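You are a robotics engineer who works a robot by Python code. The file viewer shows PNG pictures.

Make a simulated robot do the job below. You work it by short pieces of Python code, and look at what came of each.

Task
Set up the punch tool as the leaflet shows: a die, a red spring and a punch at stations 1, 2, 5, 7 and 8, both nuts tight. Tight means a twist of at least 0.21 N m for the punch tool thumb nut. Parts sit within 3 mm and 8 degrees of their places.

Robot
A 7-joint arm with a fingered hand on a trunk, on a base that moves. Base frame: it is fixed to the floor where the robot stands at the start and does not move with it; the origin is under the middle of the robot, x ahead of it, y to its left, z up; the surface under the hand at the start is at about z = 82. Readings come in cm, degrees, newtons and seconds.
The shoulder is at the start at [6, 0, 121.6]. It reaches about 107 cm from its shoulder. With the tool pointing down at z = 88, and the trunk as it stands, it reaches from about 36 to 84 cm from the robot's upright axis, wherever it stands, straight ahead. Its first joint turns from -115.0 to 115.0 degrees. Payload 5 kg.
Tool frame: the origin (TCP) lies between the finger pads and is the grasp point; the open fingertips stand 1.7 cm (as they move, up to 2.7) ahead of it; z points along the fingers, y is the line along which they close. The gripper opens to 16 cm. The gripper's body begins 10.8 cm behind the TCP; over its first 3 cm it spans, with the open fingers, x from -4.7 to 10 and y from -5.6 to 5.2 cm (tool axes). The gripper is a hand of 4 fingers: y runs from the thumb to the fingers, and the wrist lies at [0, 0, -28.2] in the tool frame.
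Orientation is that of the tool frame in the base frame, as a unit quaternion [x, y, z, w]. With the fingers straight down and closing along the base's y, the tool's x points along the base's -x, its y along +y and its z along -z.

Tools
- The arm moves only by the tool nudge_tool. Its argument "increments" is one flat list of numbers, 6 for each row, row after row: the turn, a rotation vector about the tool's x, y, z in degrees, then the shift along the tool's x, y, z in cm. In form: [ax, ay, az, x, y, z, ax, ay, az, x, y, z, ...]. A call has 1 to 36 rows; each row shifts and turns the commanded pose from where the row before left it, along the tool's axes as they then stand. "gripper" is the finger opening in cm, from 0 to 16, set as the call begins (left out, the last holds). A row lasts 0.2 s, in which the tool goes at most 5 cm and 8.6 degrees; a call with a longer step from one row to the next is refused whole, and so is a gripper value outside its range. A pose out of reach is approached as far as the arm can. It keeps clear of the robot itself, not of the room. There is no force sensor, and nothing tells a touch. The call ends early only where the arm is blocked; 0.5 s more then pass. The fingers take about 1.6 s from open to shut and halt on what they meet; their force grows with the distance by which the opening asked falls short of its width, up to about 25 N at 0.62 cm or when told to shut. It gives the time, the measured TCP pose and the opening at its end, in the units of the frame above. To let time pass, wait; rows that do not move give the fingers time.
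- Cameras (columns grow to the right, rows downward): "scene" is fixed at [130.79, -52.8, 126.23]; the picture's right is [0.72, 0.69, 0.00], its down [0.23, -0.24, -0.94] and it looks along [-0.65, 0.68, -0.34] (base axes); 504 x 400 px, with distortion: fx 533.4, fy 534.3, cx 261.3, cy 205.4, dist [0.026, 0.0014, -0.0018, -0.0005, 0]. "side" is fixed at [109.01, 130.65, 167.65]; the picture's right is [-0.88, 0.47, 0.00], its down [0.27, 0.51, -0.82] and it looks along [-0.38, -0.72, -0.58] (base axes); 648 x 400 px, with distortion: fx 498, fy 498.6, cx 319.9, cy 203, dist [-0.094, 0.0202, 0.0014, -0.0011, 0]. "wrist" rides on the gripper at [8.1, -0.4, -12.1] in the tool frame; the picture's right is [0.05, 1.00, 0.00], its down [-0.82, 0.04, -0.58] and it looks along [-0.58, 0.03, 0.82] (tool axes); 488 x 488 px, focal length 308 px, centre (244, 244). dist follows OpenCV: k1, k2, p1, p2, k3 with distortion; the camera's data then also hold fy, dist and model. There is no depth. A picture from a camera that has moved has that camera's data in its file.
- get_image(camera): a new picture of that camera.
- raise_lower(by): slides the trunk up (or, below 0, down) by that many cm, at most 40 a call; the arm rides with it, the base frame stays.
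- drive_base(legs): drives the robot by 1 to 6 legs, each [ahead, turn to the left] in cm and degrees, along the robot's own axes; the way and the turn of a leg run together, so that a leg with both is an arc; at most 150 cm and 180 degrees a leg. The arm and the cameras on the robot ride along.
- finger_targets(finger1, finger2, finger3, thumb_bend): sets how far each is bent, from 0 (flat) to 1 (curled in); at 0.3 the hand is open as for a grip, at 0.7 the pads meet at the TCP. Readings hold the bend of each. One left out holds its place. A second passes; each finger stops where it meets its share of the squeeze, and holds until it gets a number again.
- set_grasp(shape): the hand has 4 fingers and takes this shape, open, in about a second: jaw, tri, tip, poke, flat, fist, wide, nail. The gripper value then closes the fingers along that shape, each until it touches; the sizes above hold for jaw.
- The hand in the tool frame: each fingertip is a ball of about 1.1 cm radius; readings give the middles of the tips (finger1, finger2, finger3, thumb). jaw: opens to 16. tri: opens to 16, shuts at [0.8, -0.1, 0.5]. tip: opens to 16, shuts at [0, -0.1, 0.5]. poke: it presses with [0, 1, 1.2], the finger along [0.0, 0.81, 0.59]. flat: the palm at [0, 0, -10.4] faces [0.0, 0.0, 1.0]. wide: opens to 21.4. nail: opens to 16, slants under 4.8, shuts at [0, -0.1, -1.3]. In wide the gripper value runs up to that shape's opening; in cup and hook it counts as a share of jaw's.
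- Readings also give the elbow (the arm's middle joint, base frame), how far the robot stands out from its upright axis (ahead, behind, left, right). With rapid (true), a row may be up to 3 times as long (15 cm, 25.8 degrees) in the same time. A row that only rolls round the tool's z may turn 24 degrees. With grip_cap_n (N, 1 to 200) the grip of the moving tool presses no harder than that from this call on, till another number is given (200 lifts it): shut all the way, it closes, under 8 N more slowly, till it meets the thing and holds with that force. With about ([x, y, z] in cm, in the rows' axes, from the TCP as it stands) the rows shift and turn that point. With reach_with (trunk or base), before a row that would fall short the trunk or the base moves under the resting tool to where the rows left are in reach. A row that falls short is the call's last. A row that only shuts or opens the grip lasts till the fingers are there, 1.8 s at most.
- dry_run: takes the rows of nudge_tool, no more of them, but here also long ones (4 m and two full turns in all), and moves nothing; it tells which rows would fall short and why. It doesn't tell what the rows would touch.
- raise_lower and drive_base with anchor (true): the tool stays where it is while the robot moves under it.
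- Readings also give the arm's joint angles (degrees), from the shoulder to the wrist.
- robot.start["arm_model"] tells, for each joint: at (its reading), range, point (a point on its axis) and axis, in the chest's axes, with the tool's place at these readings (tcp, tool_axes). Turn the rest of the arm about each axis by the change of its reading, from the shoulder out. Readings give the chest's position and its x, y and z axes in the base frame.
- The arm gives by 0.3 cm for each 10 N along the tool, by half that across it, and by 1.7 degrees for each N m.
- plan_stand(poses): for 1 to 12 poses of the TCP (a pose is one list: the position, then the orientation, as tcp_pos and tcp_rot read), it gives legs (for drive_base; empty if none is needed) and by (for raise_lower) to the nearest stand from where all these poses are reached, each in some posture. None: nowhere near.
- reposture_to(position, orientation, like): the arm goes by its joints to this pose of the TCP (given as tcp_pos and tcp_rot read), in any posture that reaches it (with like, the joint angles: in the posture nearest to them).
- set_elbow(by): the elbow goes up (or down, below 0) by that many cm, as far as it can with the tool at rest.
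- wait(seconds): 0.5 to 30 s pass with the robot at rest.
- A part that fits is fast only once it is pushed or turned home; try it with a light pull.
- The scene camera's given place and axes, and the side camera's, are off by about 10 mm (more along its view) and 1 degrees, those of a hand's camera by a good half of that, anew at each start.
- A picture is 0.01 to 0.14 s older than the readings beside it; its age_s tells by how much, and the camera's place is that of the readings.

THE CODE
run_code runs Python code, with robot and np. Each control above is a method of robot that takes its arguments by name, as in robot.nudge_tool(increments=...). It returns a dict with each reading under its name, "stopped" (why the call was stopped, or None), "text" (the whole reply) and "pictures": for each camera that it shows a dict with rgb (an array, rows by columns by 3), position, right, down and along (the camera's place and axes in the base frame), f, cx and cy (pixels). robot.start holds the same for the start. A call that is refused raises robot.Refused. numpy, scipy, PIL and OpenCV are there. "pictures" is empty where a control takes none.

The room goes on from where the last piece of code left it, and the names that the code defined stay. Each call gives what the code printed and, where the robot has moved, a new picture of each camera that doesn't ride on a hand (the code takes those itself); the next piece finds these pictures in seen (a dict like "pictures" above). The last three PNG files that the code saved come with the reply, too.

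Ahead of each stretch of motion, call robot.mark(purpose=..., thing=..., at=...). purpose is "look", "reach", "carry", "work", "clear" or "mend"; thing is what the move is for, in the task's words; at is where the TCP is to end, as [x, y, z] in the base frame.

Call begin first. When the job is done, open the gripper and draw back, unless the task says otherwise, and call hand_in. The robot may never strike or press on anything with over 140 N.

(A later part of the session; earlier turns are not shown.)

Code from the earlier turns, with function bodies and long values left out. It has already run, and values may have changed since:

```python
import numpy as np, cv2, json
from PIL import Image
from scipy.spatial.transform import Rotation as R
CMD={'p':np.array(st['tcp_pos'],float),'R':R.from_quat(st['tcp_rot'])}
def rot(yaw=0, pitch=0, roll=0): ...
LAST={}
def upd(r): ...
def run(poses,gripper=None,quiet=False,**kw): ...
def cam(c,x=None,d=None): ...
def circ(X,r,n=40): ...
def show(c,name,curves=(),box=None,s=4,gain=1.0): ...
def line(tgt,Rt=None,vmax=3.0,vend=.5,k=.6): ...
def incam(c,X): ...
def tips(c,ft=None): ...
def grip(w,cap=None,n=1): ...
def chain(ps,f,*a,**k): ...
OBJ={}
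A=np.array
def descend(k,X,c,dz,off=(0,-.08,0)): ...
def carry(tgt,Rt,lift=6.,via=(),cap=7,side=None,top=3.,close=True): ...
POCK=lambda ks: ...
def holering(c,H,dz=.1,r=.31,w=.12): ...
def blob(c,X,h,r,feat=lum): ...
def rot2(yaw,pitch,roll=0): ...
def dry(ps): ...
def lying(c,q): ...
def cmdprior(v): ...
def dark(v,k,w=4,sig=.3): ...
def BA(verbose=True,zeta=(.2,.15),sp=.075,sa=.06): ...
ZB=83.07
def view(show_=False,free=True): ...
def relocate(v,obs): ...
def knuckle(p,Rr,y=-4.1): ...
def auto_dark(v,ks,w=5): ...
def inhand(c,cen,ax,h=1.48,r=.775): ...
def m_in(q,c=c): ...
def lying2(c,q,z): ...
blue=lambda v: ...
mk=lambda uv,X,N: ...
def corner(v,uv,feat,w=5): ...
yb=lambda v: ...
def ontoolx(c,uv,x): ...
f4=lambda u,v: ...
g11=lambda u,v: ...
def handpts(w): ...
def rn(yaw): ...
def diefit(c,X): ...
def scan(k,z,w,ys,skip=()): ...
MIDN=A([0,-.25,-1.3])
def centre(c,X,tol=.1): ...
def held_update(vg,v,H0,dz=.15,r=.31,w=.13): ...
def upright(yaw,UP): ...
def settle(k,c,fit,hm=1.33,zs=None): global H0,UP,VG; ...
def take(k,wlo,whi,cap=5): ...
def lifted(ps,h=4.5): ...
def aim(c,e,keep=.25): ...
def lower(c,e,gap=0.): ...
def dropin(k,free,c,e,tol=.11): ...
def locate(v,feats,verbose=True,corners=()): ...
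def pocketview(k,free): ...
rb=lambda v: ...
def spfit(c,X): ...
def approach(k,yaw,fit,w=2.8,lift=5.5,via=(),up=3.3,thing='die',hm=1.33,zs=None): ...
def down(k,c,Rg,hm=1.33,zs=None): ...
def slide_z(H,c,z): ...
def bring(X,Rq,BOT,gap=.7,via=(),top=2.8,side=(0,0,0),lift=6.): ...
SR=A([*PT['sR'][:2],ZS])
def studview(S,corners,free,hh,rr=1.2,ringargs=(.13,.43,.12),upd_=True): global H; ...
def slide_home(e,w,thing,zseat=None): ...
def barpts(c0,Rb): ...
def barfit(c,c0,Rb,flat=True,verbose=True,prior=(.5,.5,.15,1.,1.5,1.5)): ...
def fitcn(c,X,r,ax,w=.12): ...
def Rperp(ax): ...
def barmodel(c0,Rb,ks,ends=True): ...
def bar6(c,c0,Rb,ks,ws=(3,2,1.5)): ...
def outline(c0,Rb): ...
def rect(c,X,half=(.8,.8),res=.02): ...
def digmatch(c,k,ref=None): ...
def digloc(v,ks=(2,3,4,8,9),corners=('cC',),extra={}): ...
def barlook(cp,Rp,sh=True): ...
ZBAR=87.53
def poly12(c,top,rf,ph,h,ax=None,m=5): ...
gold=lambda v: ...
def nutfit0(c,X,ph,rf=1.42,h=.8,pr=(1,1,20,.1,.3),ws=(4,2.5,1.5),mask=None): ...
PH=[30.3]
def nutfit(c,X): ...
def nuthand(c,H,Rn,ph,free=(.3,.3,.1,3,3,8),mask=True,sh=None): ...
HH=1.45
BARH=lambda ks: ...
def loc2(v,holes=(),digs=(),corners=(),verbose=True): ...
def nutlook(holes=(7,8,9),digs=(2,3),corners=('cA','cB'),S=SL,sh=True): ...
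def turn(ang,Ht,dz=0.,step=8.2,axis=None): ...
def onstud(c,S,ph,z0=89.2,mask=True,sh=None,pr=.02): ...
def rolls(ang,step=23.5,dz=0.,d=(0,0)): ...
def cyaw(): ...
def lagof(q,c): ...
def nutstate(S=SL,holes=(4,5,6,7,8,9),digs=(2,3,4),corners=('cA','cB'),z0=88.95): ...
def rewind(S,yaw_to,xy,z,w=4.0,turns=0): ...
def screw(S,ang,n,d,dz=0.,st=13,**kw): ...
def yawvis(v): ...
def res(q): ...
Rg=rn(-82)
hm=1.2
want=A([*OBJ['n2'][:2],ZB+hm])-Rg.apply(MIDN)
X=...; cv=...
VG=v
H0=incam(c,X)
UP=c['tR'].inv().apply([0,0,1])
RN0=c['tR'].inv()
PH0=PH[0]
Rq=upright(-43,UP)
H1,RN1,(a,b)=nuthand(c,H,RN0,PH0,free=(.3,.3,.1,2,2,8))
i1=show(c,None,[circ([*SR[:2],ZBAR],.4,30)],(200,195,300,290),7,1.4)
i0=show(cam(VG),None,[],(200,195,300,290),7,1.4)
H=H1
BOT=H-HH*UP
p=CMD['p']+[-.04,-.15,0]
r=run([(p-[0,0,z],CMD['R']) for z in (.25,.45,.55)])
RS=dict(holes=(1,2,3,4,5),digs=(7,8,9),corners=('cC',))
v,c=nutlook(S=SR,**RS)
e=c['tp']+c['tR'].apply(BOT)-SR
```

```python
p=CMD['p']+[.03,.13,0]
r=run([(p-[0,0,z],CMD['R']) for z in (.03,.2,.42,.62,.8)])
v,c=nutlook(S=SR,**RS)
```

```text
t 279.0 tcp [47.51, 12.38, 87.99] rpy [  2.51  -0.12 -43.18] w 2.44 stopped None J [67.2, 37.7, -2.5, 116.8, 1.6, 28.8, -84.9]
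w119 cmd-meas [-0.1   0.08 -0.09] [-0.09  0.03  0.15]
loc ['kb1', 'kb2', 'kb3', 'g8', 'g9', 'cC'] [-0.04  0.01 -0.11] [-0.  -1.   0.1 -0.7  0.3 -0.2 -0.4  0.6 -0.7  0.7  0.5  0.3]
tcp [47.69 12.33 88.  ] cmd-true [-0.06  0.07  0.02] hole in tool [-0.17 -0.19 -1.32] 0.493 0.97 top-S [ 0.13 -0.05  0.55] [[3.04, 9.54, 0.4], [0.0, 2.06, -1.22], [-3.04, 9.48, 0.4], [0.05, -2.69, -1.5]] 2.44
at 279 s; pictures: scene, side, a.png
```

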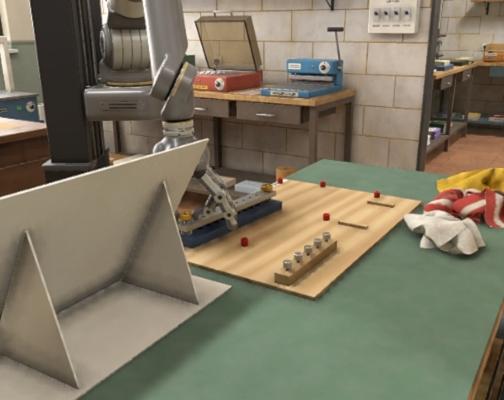

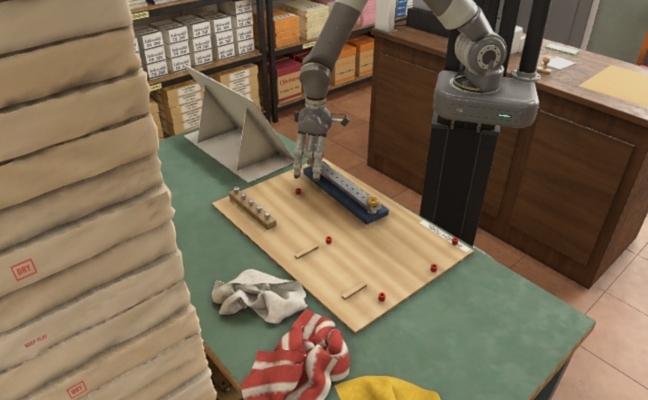

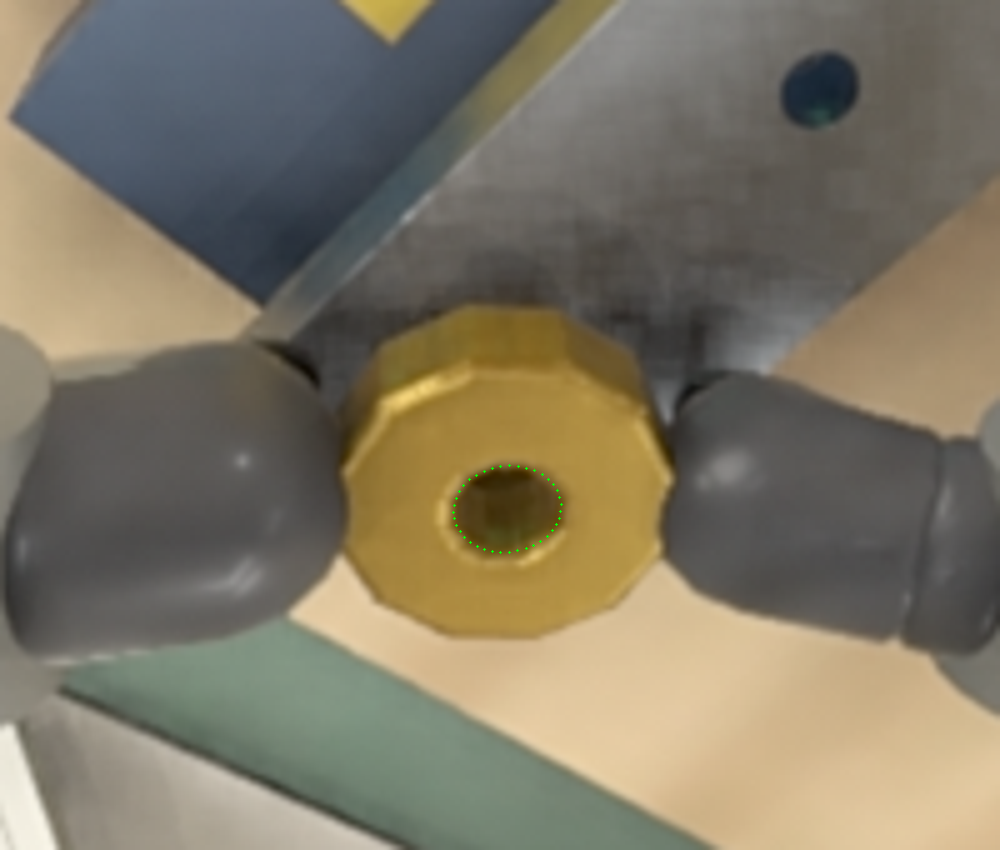

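```python
ps=turn(-60,H,-.04)
robot.mark(purpose='work',thing='thumb nut',at=[float(x) for x in ps[-1][0]])
r=run(ps,grip_cap_n=10)
v,c,q=nutstate(SR,z0=89.35,**RS)
```

```text
t 280.9 tcp [47.75, 12.14, 87.96] rpy [   2.34    0.2  -103.48] w 2.35 stopped None J [53.0, 38.7, -18.0, 117.8, 20.8, 29.2, -40.1]
w120 cmd-meas [ 0.09  0.01 -0.  ] [-0.43  0.09  0.48]
yaw -103.5 lag 0.7 phase 17.2 med 0.09 [np.float64(0.7), np.float64(0.7), np.float64(0.9)] top [-0.04  0.07 89.36] tcp [47.76 12.06 87.82] cmd-true [0.03 0.07 0.16] in tool [ 0.04 -0.24 -1.55]
at 281 s; pictures: scene, side, a.png, b.png
```

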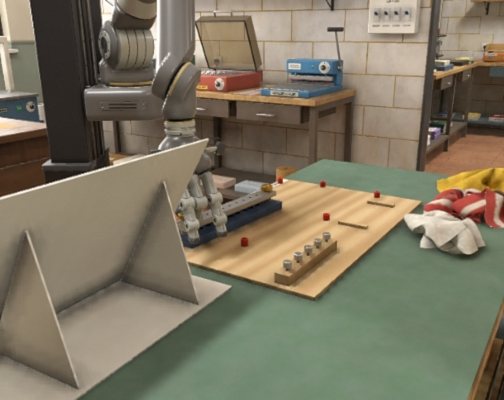

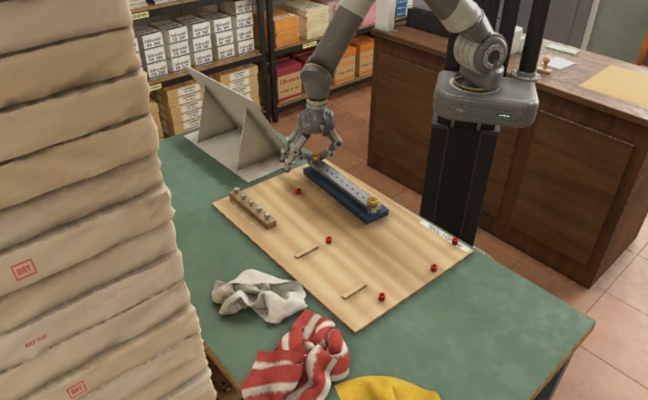

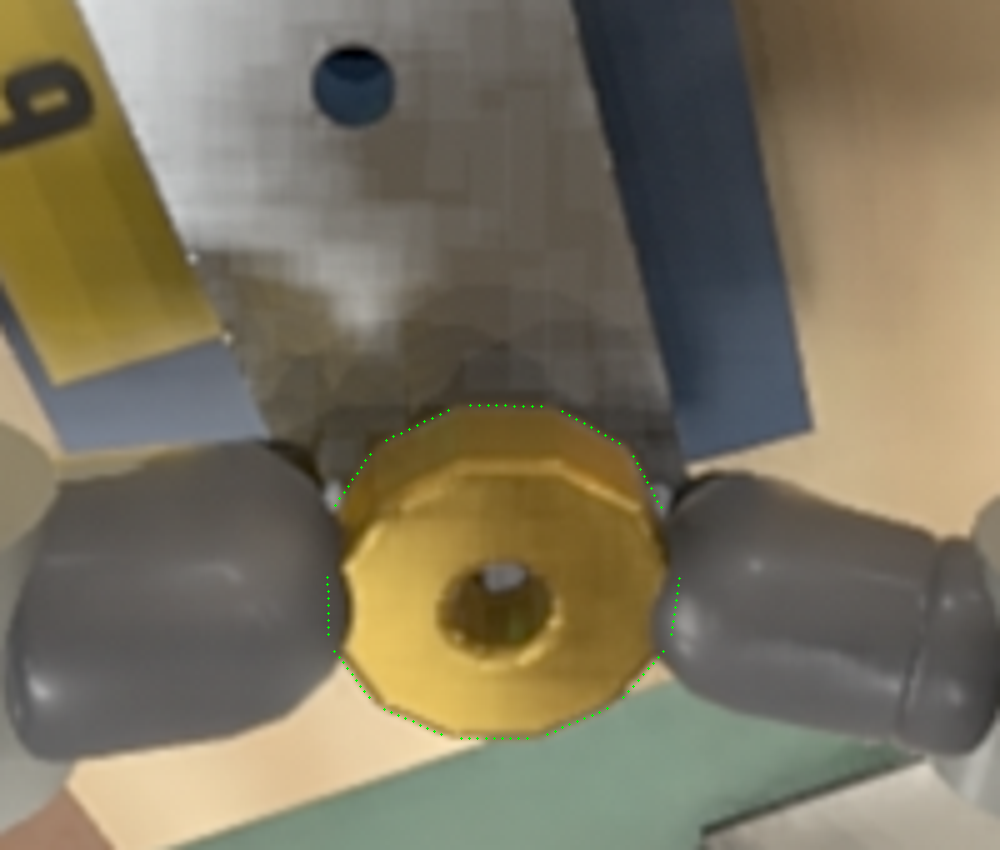

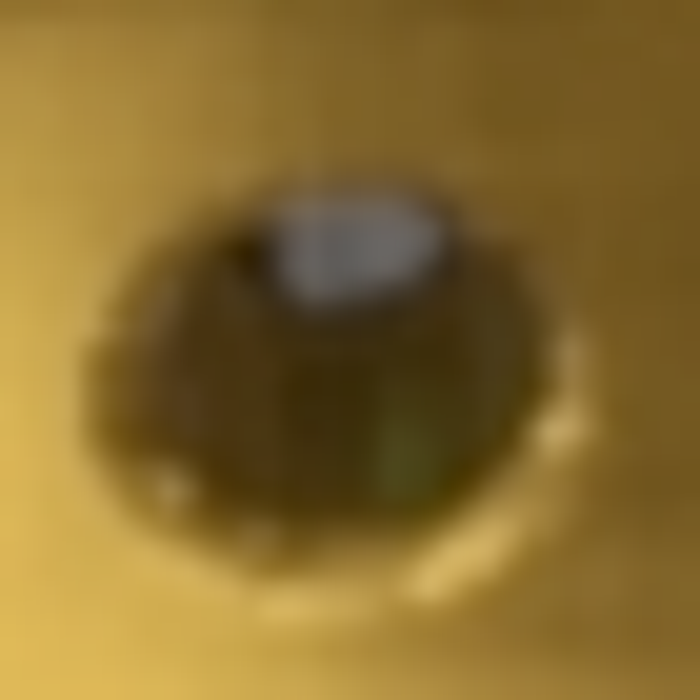

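```python
p=CMD['p']; R0=rot(-103,0,0)
robot.mark(purpose='clear',thing='thumb nut',at=[float(SR[0]),float(SR[1]),90.5])
r=grip(4.0); assert r['gripper_width']>3.5
top=A([SR[0]-.05,SR[1]+.12,90.5])
r=run([(p+(top-p)*a,CMD['R']*R.from_rotvec((CMD['R'].inv()*R0).as_rotvec()*a)) for a in (.3,.7,1.)])
r=upd(robot.set_grasp(shape='jaw'))
robot.mark(purpose='reach',thing='thumb nut',at=[float(SR[0]),float(SR[1]),89.9])
ps=rolls(141); ps=chain(ps,rolls,38.5,dz=-.6); 
r=run(ps+ps[-1:],gripper=4.0); print(r['fingertips'],r["joints allow a turn about the tool's z of"])
RS=dict(holes=(1,2,3,4,5),digs=(7,8,9),corners=('cC','cD'))
v,c,q=nutstate(SR,z0=89.35,**RS)
```

```text
t 282.4 tcp [47.8, 12.27, 87.84] rpy [   2.43    0.12 -103.23] w 3.93 stopped None J [52.9, 38.8, -17.9, 117.7, 20.7, 29.0, -40.1]
t 283.4 tcp [47.58, 12.2, 90.43] rpy [   0.32    0.04 -103.23] w 3.93 stopped None J [50.3, 36.5, -21.1, 116.7, 16.0, 35.7, -38.9]
Traceback (most recent call last):
  File "code140", line 9, in <module>
    r=run(ps+ps[-1:],gripper=4.0); print(r['fingertips'],r["joints allow a turn about the tool's z of"])
  File "code5", line 12, in run
    r=upd(robot.nudge_tool(**a))
          ~~~~~~~~~~~~~~~~^^^^^
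Refused: row 7 steps farther than a row can; nothing moved
at 284 s; pictures: scene, side
```

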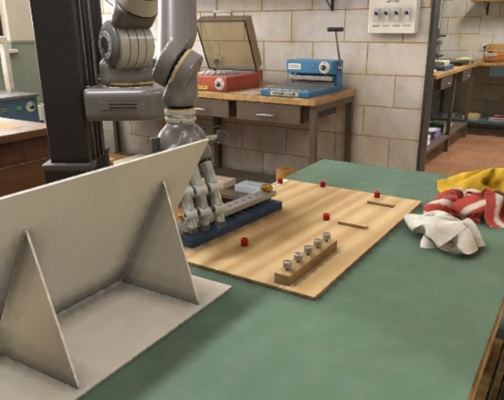

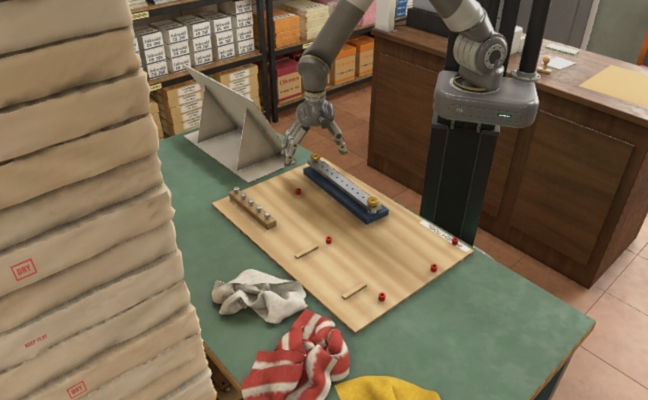

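```python
ps=rolls(94); ps=chain(ps,rolls,85.5,dz=-.58)
r=run(ps+ps[-1:],gripper=4.0); print(r['fingertips'],r["joints allow a turn about the tool's z of"])
RS=dict(holes=(1,2,3,4,5),digs=(7,8,9),corners=('cC','cD'))
v,c,q=nutstate(SR,z0=89.35,**RS)
```

```text
t 286.6 tcp [47.63, 12.06, 89.77] rpy [-0.07 -0.09 76.6 ] w 4.53 stopped None J [89.5, 38.5, 24.7, 116.2, -39.0, 36.5, -173.2]
[[3.03, 3.03, 0.56], [0.01, 3.03, 0.58], [-3.0, 3.04, 0.61], [-0.04, -3.71, 0.39]] [360.0, -10.0]
w121 cmd-meas [0.   0.28 0.19] [-0.12 -0.07 -0.11]
yaw 76.6 lag -1.5 phase 15.1 med 0.34 [np.float64(-1.5), np.float64(-1.2), np.float64(-0.9)] top [ 0.01  0.05 89.32] tcp [47.48 11.96 89.79] cmd-true [-0.02  0.26  0.13] in tool [-0.19  0.    0.47]
at 287 s; pictures: scene, side, a.png, b.png
```

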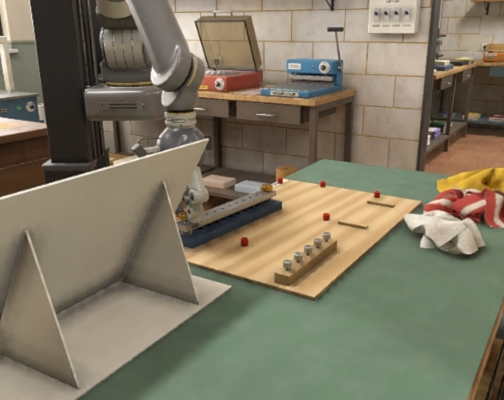

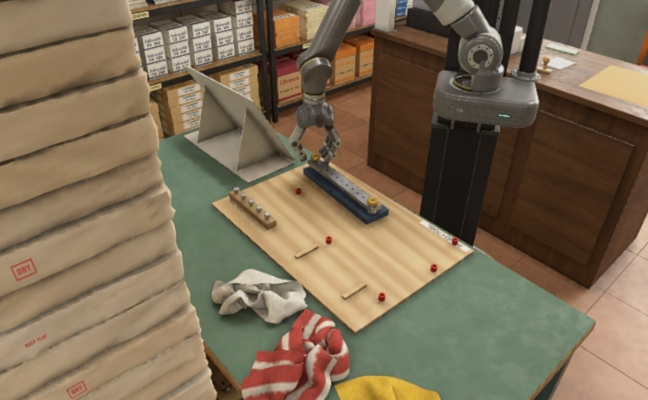

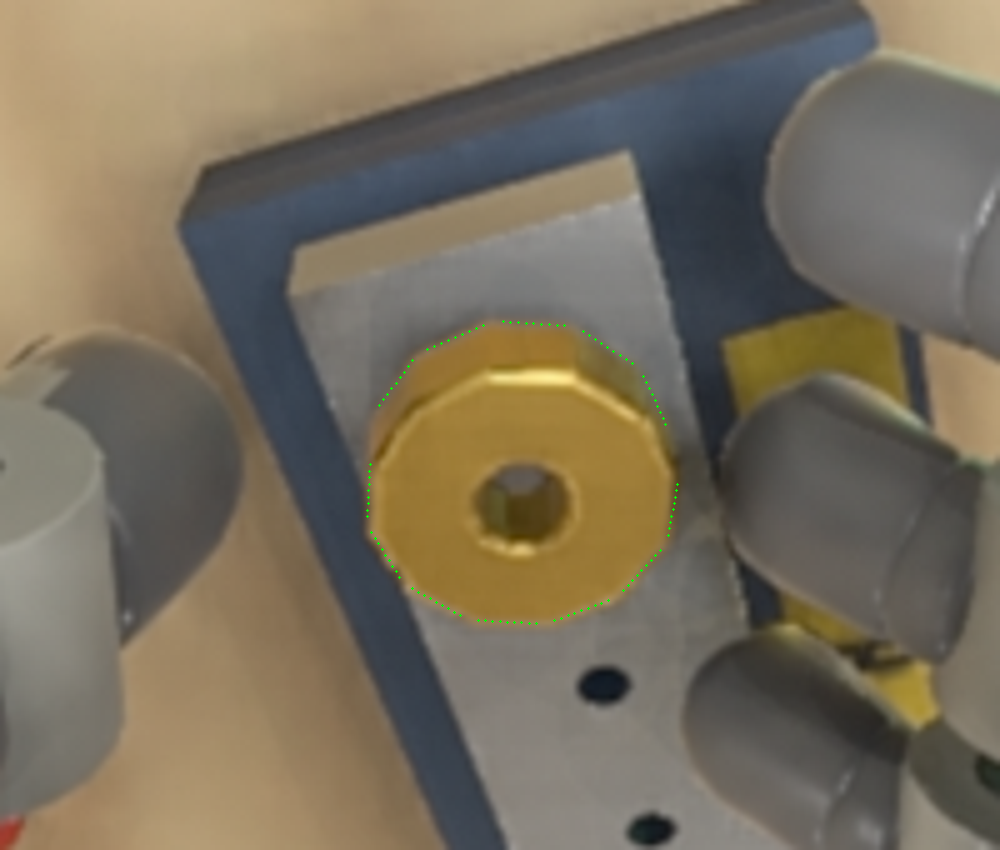

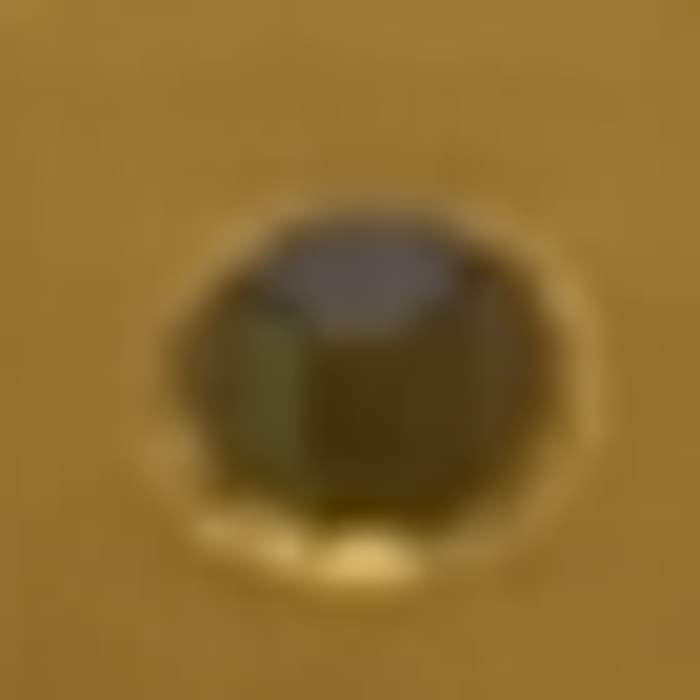

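```python
r=run([(CMD['p']+[.03,.13,.06],CMD['R'])])
r=grip(0,15); print(r['fingertips'])
robot.mark(purpose='work',thing='thumb nut',at=[float(SR[0]),float(SR[1]),89.85])
ps=rolls(-415,step=16,dz=-.1,d=(-.05,-.15)); dry(ps)
r=run(ps); print(r['fingertips'],r["joints allow a turn about the tool's z of"])
v,c,q=nutstate(SR,z0=89.2,**RS)
```

```text
t 287.3 tcp [47.47, 12.15, 89.89] rpy [ 0.02 -0.16 76.35] w 4.1 stopped None J [90.6, 38.6, 26.2, 116.3, -40.6, 37.0, -171.9]
t 288.6 tcp [47.47, 12.14, 89.9] rpy [ 0.04 -0.32 76.35] w 2.15 stopped None J [90.6, 38.6, 26.2, 116.3, -40.6, 37.1, -171.9]
[[3.0, 1.37, 0.6], [-0.06, 2.52, 0.74], [-2.95, 1.33, 0.55], [0.08, -2.74, 0.37]]
26 every row is in reach
fingertips at the last pose, as now bent (base frame): [[44.1, 12.2, 89.3], [46.5, 14.4, 89.2], [49.7, 14.3, 89.3], [48.4, 9.6, 89.5]]
t 294.5 tcp [47.52, 12.04, 89.84] rpy [ 0.    0.   21.09] w 0.84 stopped None J [16.2, 64.3, -67.2, 116.2, 54.9, 70.0, 153.3]
[[2.99, -0.24, 0.29], [-0.06, 2.52, 0.74], [-2.97, -0.36, 0.33], [0.04, -2.22, 0.4]] [50.0, -360.0]
w122 cmd-meas [-0.03  0.23 -0.03] [-0.   -0.1   0.44]
yaw 21.2 lag 5.2 phase 26.4 med 0.26 [np.float64(10.3), np.float64(-4.8), np.float64(5.2)] top [ 0.01  0.14 89.19] tcp [47.49 12.02 89.88] cmd-true [-0.05  0.18 -0.  ] in tool [-0.11  0.2   0.7 ]
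at 295 s; pictures: scene, side, a.png, b.png
```

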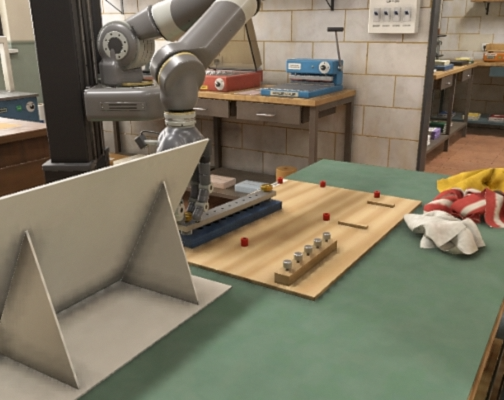

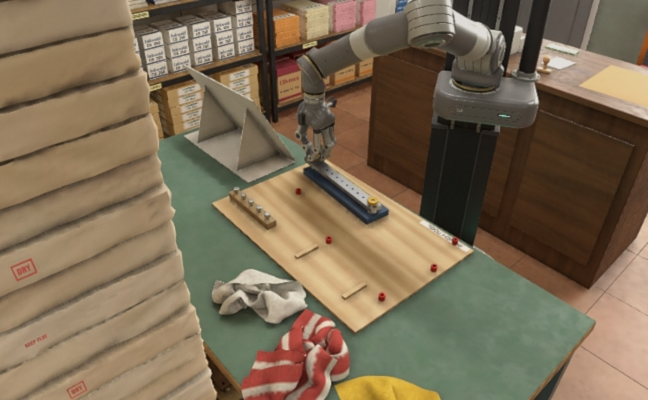

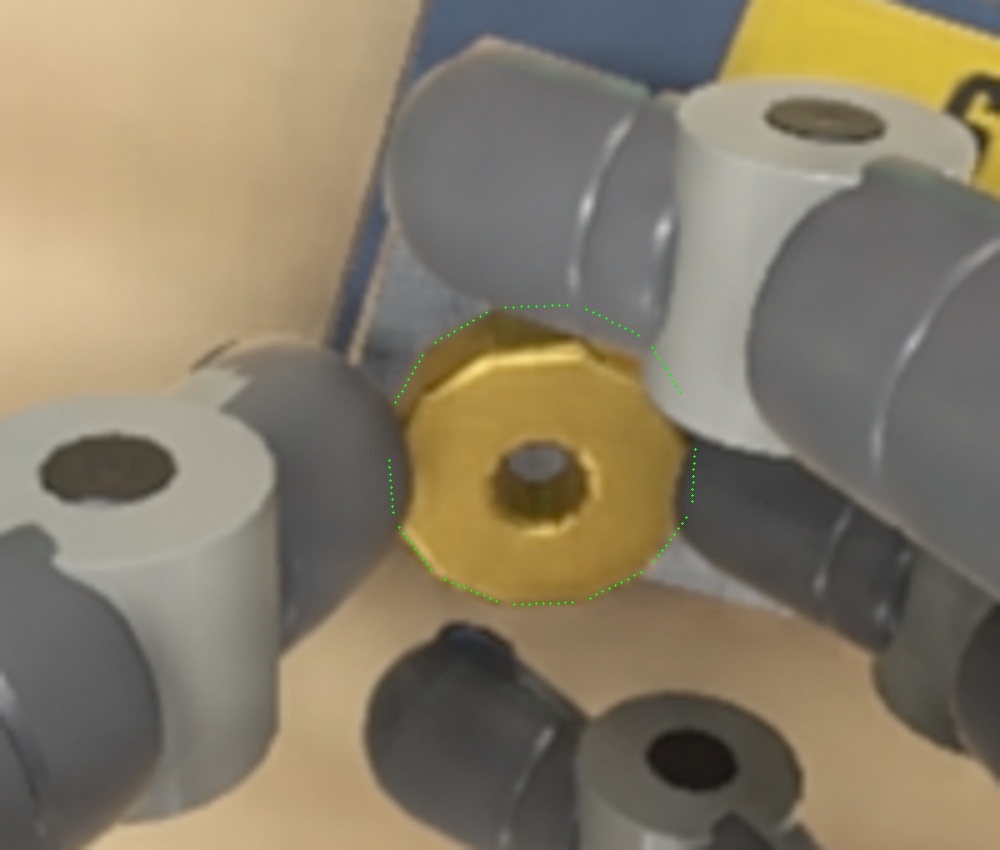

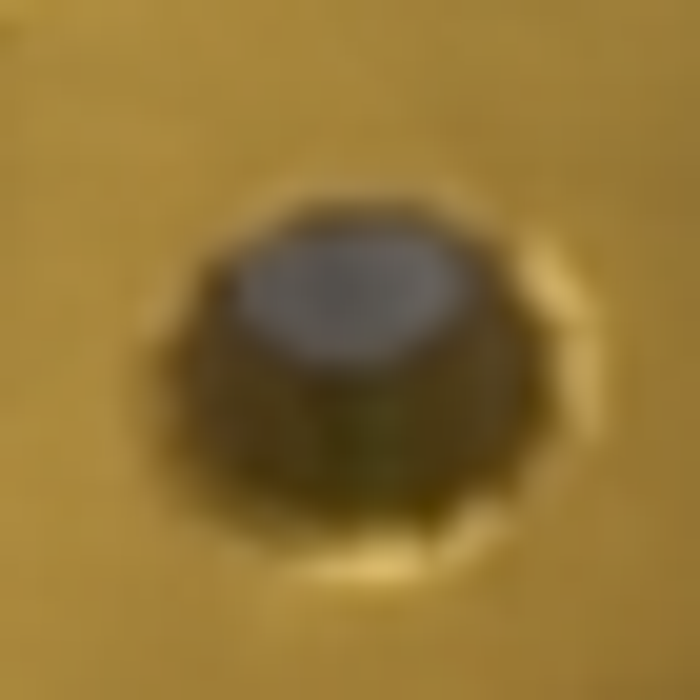

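```python
def rewind(S,yaw_to,xy,z,w=4.0,turns=0,zup=89.95):
    robot.mark(purpose='reach',thing='thumb nut',at=[float(S[0]),float(S[1]),float(z)])
    r=grip(w); assert r['fingertips'][1][1]>2.8 and r['fingertips'][3][1]<-3.0
    tot=(yaw_to-cyaw())%360+360*turns; p=CMD['p']; zup=max(zup,z)
    ps=rolls(47,dz=zup-p[2]); ps=chain(ps,rolls,tot-94,dz=0,d=(xy[0]-p[0],xy[1]-p[1])); ps=chain(ps,rolls,47,dz=z-zup)
    return run(ps+ps[-1:])
rewind(SR,55.5,(47.48,12.38),89.88,turns=1)
v,c,q=nutstate(SR,z0=89.2,**RS); X=incam(c,[SR[0]+q[0],SR[1]+q[1],q[2]]); assert abs(X[0])<.2 and X[2]<.9 and c['tp'][2]>89.76
r=grip(0,15); print(r['fingertips'])
robot.mark(purpose='work',thing='thumb nut',at=[float(SR[0]),float(SR[1]),89.8])
r=run(rolls(-395,step=16,dz=-.08,d=(-.03,-.15))); print(r['fingertips'],r["joints allow a turn about the tool's z of"])
v,c,q=nutstate(SR,z0=89.1,**RS)
```

```text
t 296.0 tcp [47.54, 12.03, 89.83] rpy [ 0.13  0.09 21.45] w 4.01 stopped None J [16.3, 64.2, -67.1, 116.2, 54.7, 70.1, 152.9]
t 300.0 tcp [47.45, 12.36, 89.82] rpy [ 0.    0.   55.69] w 4.02 stopped None J [87.0, 37.6, 22.2, 116.5, -36.0, 35.7, -153.9]
w123 cmd-meas [-0.07  0.17 -0.08] [ 0.05 -0.07 -0.17]
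yaw 55.7 lag 1.5 phase 27.2 med 0.19 [np.float64(1.5), np.float64(1.5), np.float64(1.5)] top [ 0.01 -0.01 89.33] tcp [47.42 12.29 89.93] cmd-true [ 0.06  0.09 -0.05] in tool [ 0.11 -0.2   0.6 ]
t 301.3 tcp [47.45, 12.34, 89.83] rpy [-0.1   0.05 55.44] w 1.91 stopped None J [86.9, 37.5, 22.2, 116.5, -35.8, 35.7, -153.8]
[[3.05, 1.44, 0.61], [0.01, 2.29, 0.67], [-2.98, 1.34, 0.71], [0.01, -2.73, 0.45]]
t 306.8 tcp [47.73, 12.08, 89.86] rpy [-0.25 -0.07 20.04] w 1.28 stopped None J [15.7, 64.9, -67.8, 116.3, 55.4, 70.6, 153.9]
[[3.03, 0.2, 0.42], [0.03, 2.42, 0.71], [-2.93, 0.13, 0.25], [0.03, -2.36, 0.4]] [50.0, -360.0]
w124 cmd-meas [-0.15  0.22 -0.12] [0.19 0.1  0.36]
yaw 20.1 lag 15.0 phase 5.1 med 0.18 [np.float64(-14.7), np.float64(15.0), np.float64(-14.5)] top [ 0.07 -0.02 89.04] tcp [47.62 12.01 89.93] cmd-true [-0.17  0.22 -0.13] in tool [0.02 0.08 0.88]
at 307 s; pictures: scene, side, a.png, b.png
```

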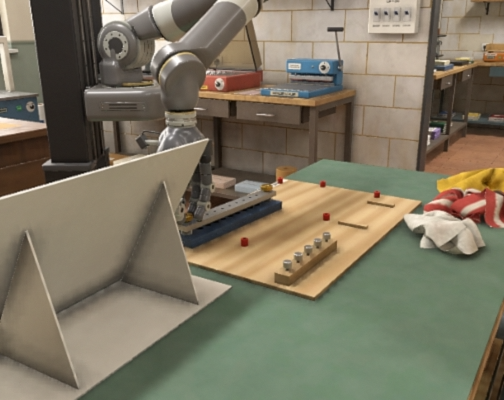

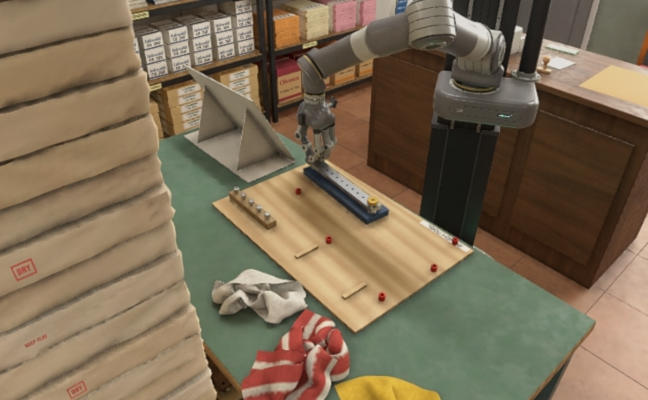

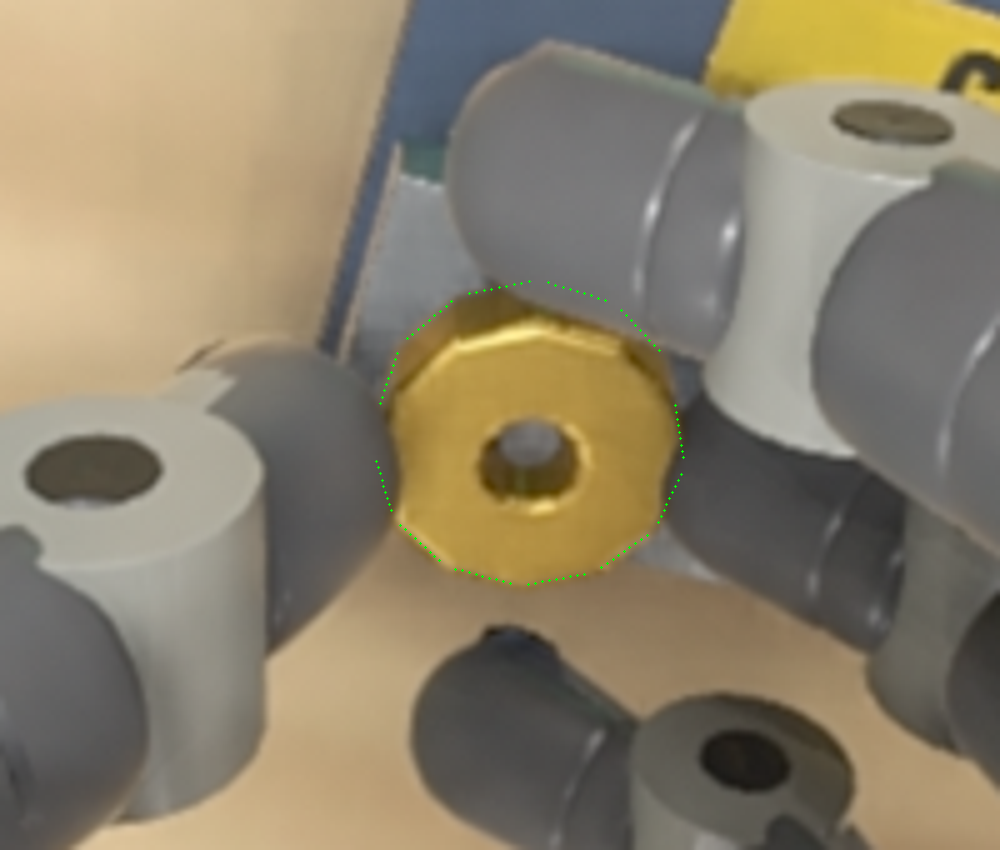

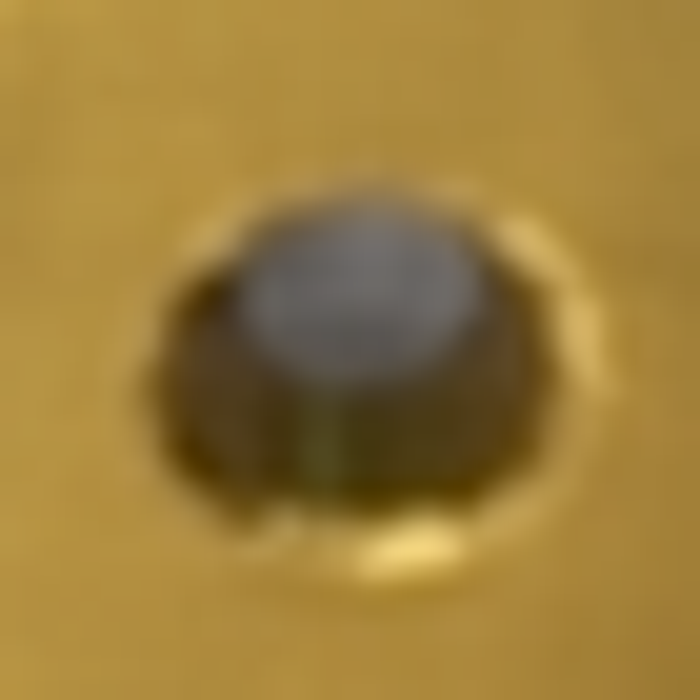

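```python
rewind(SR,64.5,(47.5,12.30),89.78,turns=1)
v,c,q=nutstate(SR,z0=89.1,**RS); X=incam(c,[SR[0]+q[0],SR[1]+q[1],q[2]]); assert abs(X[0])<.2 and X[2]<.9 and c['tp'][2]>89.7
r=grip(0,15); print(r['fingertips'])
robot.mark(purpose='work',thing='thumb nut',at=[float(SR[0]),float(SR[1]),89.75])
r=run(rolls(-385,step=16,dz=-.04,d=(-.08,-.05))); print(r['fingertips'],r["joints allow a turn about the tool's z of"])
v,c,q=nutstate(SR,z0=89.0,**RS)
```

```text
t 308.0 tcp [47.48, 12.09, 89.87] rpy [-0.11  0.02 20.39] w 3.95 stopped None J [15.8, 64.9, -67.7, 116.4, 55.2, 70.6, 153.6]
t 312.1 tcp [47.58, 12.14, 89.84] rpy [ 0.1  -0.06 64.84] w 4.03 stopped None J [89.1, 38.2, 24.4, 116.3, -38.5, 36.5, -161.6]
w125 cmd-meas [ 0.03  0.23 -0.04] [-0.01 -0.01 -0.25]
yaw 64.8 lag -0.1 phase 4.7 med 0.15 [np.float64(-0.3), np.float64(-0.1), np.float64(2.6)] top [ 0.02  0.02 89.19] tcp [47.47 12.17 89.81] cmd-true [ 0.03  0.13 -0.03] in tool [ 0.02 -0.07  0.63]
t 313.4 tcp [47.55, 12.1, 89.84] rpy [ 0.04 -0.16 64.42] w 2.06 stopped None J [89.1, 38.2, 24.4, 116.3, -38.4, 36.4, -161.4]
[[3.02, 1.42, 0.75], [-0.04, 2.5, 0.53], [-2.93, 1.59, 0.69], [-0.05, -2.61, 0.44]]
t 318.8 tcp [47.53, 12.13, 90.08] rpy [-0.11  0.04 39.26] w 1.07 stopped None J [17.3, 61.2, -64.8, 116.4, 53.4, 66.4, 137.5]
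[[3.01, 0.39, 0.54], [0.01, 2.34, 0.69], [-2.99, 0.41, 0.47], [0.09, -2.36, 0.45]] [70.0, -360.0]
w126 cmd-meas [-0.12  0.16 -0.35] [0.09 0.01 0.26]
yaw 39.2 lag 1.4 phase 10.7 med 0.31 [np.float64(1.4), np.float64(0.5), np.float64(2.1)] top [ 0.04  0.02 88.97] tcp [47.54 12.09 90.09] cmd-true [-0.12  0.16 -0.35] in tool [-0.03  0.01  1.12]
at 319 s; pictures: scene, side, a.png, b.png
```

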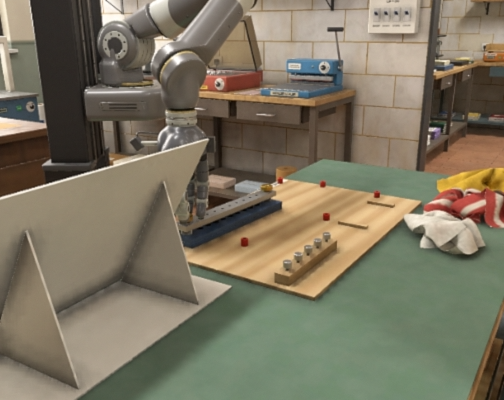

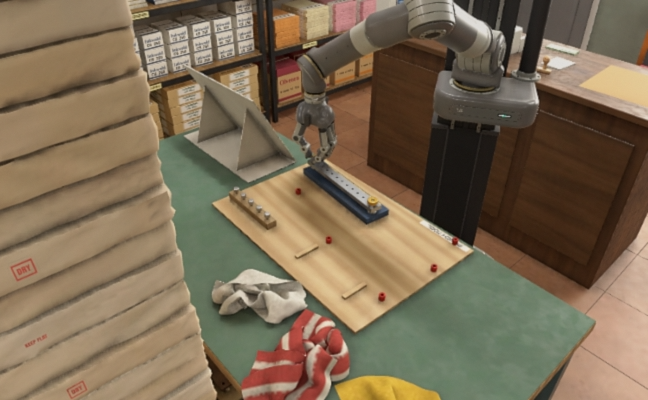

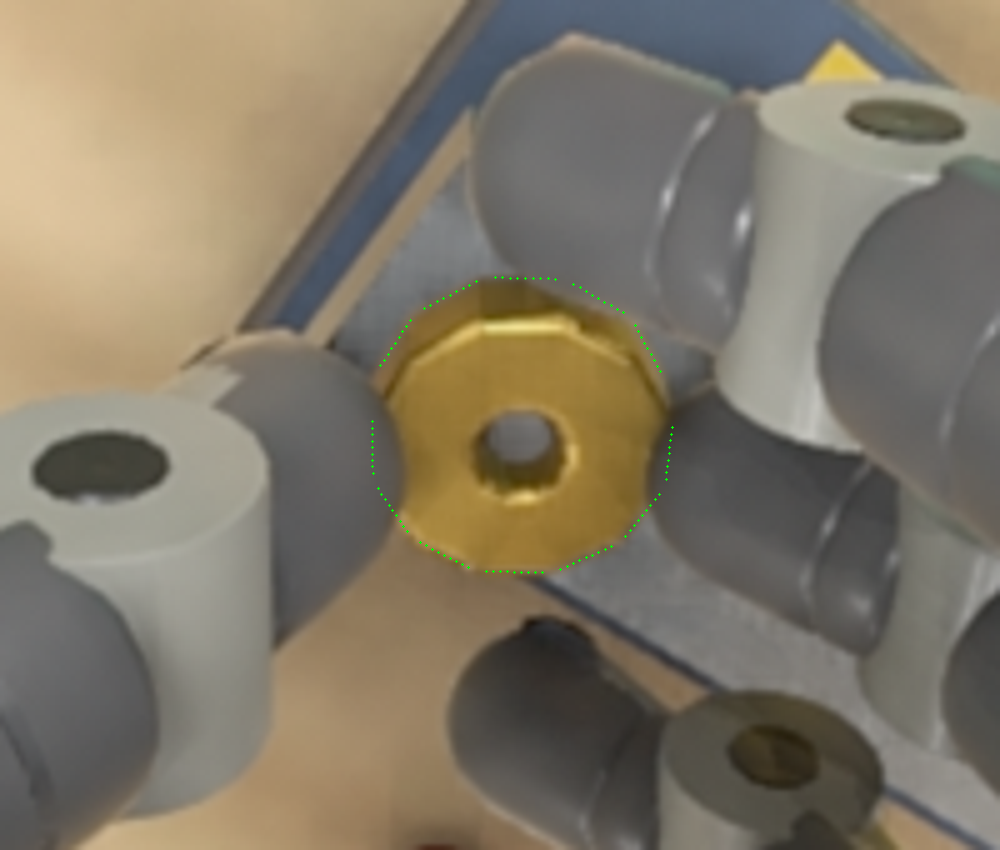

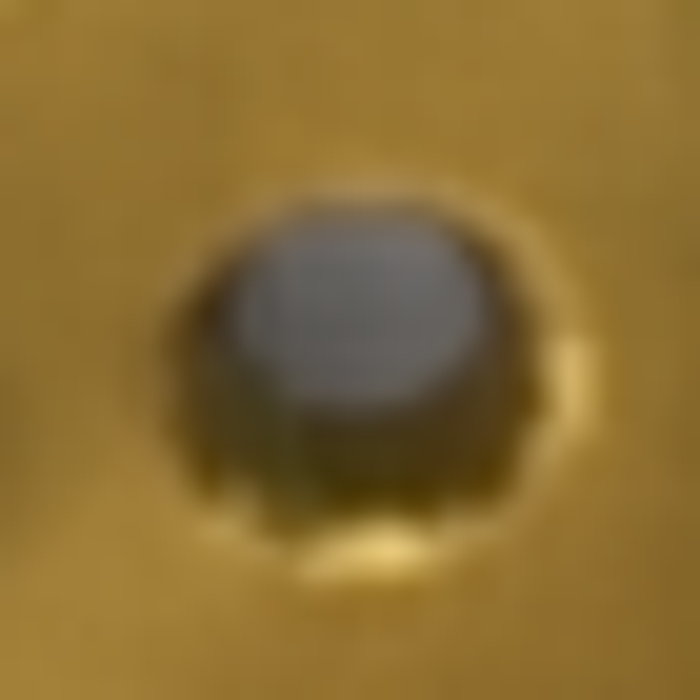

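```python
rewind(SR,70.,(47.52,12.29),89.72,turns=1)
v,c,q=nutstate(SR,z0=89.0,**RS); X=incam(c,[SR[0]+q[0],SR[1]+q[1],q[2]]); assert abs(X[0])<.2 and X[2]<.95 and c['tp'][2]>89.67
r=grip(0,11); print(r['fingertips'])
robot.mark(purpose='work',thing='thumb nut',at=[float(SR[0]),float(SR[1]),89.65])
ps=rolls(-112,step=16,dz=0,d=(-.03,-.02)); ps=chain(ps,rolls,-64,step=16,dz=-.12,d=(-.02,-.02)); ps=chain(ps,rolls,-160,step=16,dz=0,d=(-.05,-.02))
r=run(ps); print(r['fingertips'],r["joints allow a turn about the tool's z of"])
v,c,q=nutstate(SR,z0=88.95,**RS)
```

```text
t 320.2 tcp [47.52, 12.26, 89.98] rpy [-0.15 -0.07 39.37] w 3.98 stopped None J [17.3, 61.3, -64.6, 116.5, 53.7, 66.3, 137.3]
t 324.1 tcp [47.64, 12.15, 89.77] rpy [ 0.07  0.09 70.46] w 4.0 stopped None J [89.3, 38.5, 25.0, 116.0, -39.5, 37.0, -166.6]
w127 cmd-meas [-0.08  0.14 -0.14] [ 0.09 -0.16 -0.29]
yaw 70.4 lag 2.4 phase 12.8 med 0.17 [np.float64(2.4), np.float64(2.4), np.float64(2.2)] top [-0.    0.05 89.04] tcp [47.56 12.15 89.79] cmd-true [-0.04  0.14 -0.07] in tool [0.02 0.04 0.75]
t 325.4 tcp [47.65, 12.14, 89.74] rpy [ 0.13  0.19 70.05] w 2.16 stopped None J [89.3, 38.6, 24.9, 116.0, -39.3, 36.9, -166.3]
[[3.05, 1.64, 0.56], [0.04, 2.62, 0.66], [-3.04, 1.41, 0.61], [0.03, -2.6, 0.4]]
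t 330.1 tcp [47.58, 12.17, 89.92] rpy [-0.49  0.01 93.49] w 1.41 stopped None J [24.0, 52.1, -54.6, 116.5, 47.8, 54.6, 91.5]
[[2.95, 0.69, 0.48], [-0.08, 2.41, 0.57], [-3.01, 0.42, 0.49], [0.03, -2.17, 0.34]] [120.0, -350.0]
w128 cmd-meas [-0.18  0.15 -0.35] [-0.07  0.49  0.47]
yaw 93.5 lag 2.9 phase 6.4 med 0.26 [np.float64(2.9), np.float64(3.4), np.float64(3.1)] top [-0.02  0.09 88.85] tcp [47.56 12.06 89.9 ] cmd-true [-0.14  0.17 -0.3 ] in tool [-0.13  0.07  1.06]
at 330 s; pictures: scene, side, a.png, b.png
```

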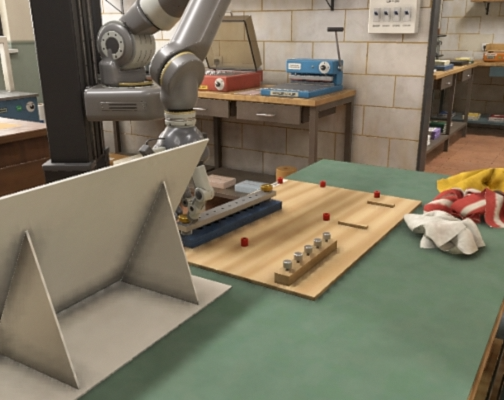

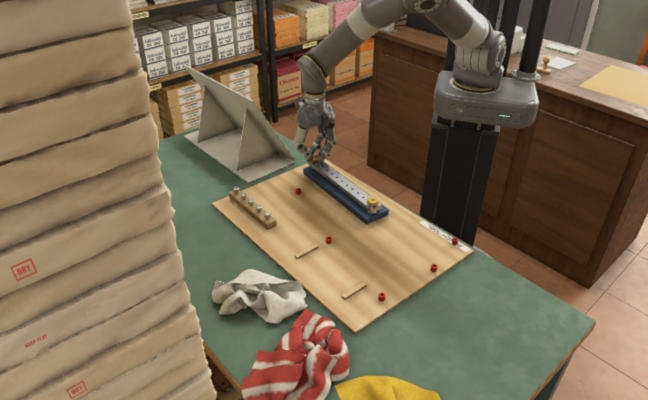

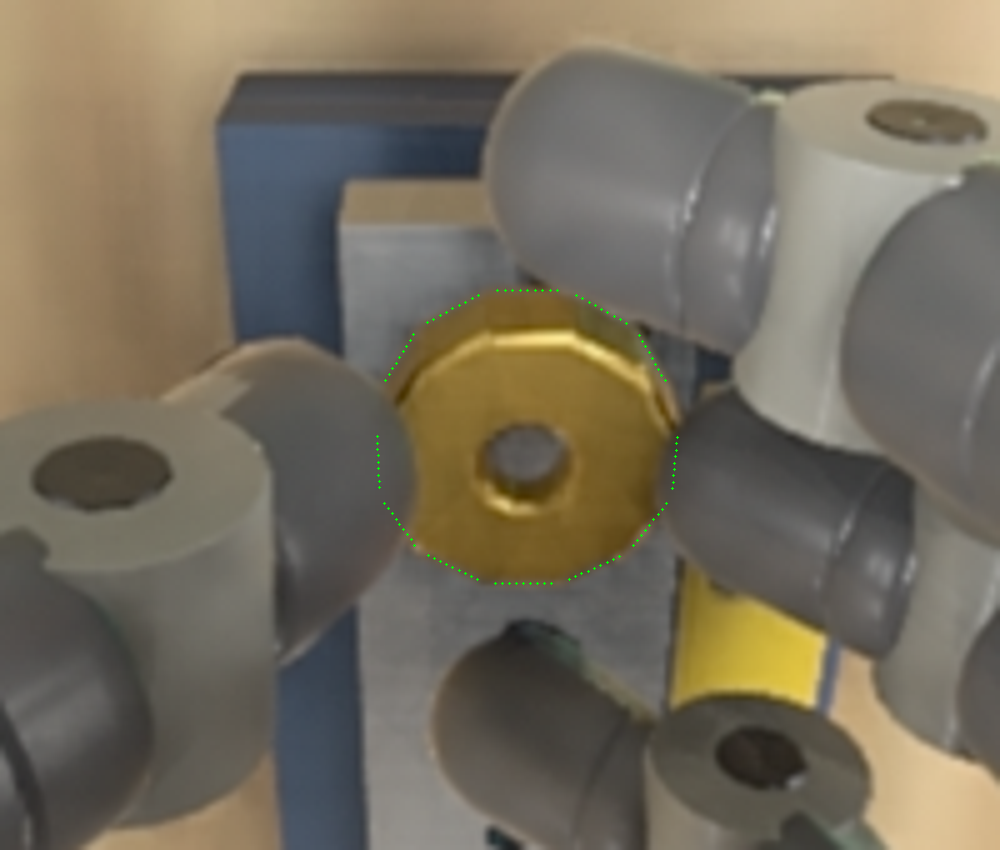

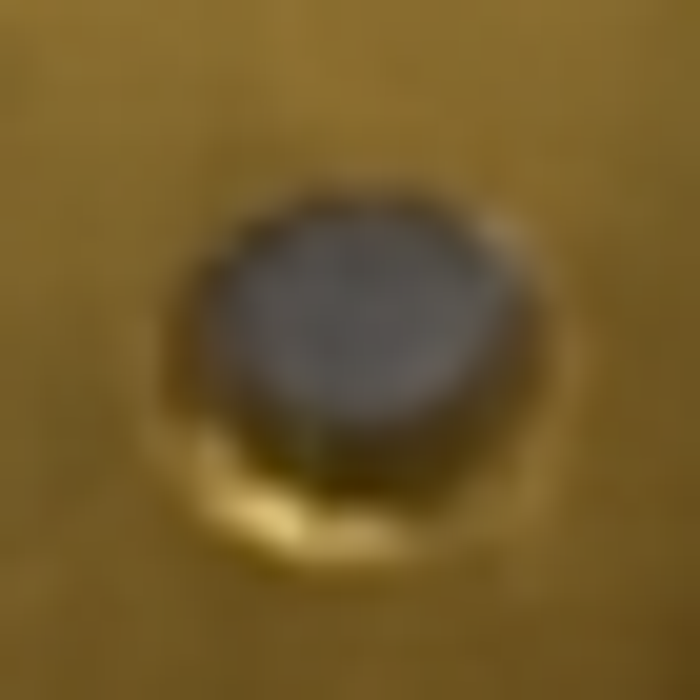

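```python
l0=lagof(q,c)
for k in range(2):
    r=run(rolls(-44,step=11)); print(r['fingertips'])
    v,c,q=nutstate(SR,z0=88.9,**RS)
    if abs((lagof(q,c)-l0+15)%30-15)>5.5 or np.linalg.norm(CMD['p']-c['tp'])>.55: break
```

```text
t 331.4 tcp [47.71, 12.29, 89.8] rpy [-0.35 -0.22 49.7 ] w 1.46 stopped None J [18.2, 59.7, -63.1, 116.4, 53.2, 64.1, 128.3]
[[2.95, 0.69, 0.48], [-0.08, 2.41, 0.57], [-2.99, 0.41, 0.58], [-0.01, -2.24, 0.3]]
w129 cmd-meas [-0.24  0.07 -0.31] [0.1  0.3  0.28]
yaw 49.8 lag -12.2 phase 7.6 med 0.25 [np.float64(-11.6), np.float64(-11.8), np.float64(-12.2)] top [ 0.04  0.02 88.83] tcp [47.6  12.14 89.96] cmd-true [-0.18  0.09 -0.36] in tool [0.05 0.03 1.13]
at 331 s; pictures: scene, side, a.png, b.png
```

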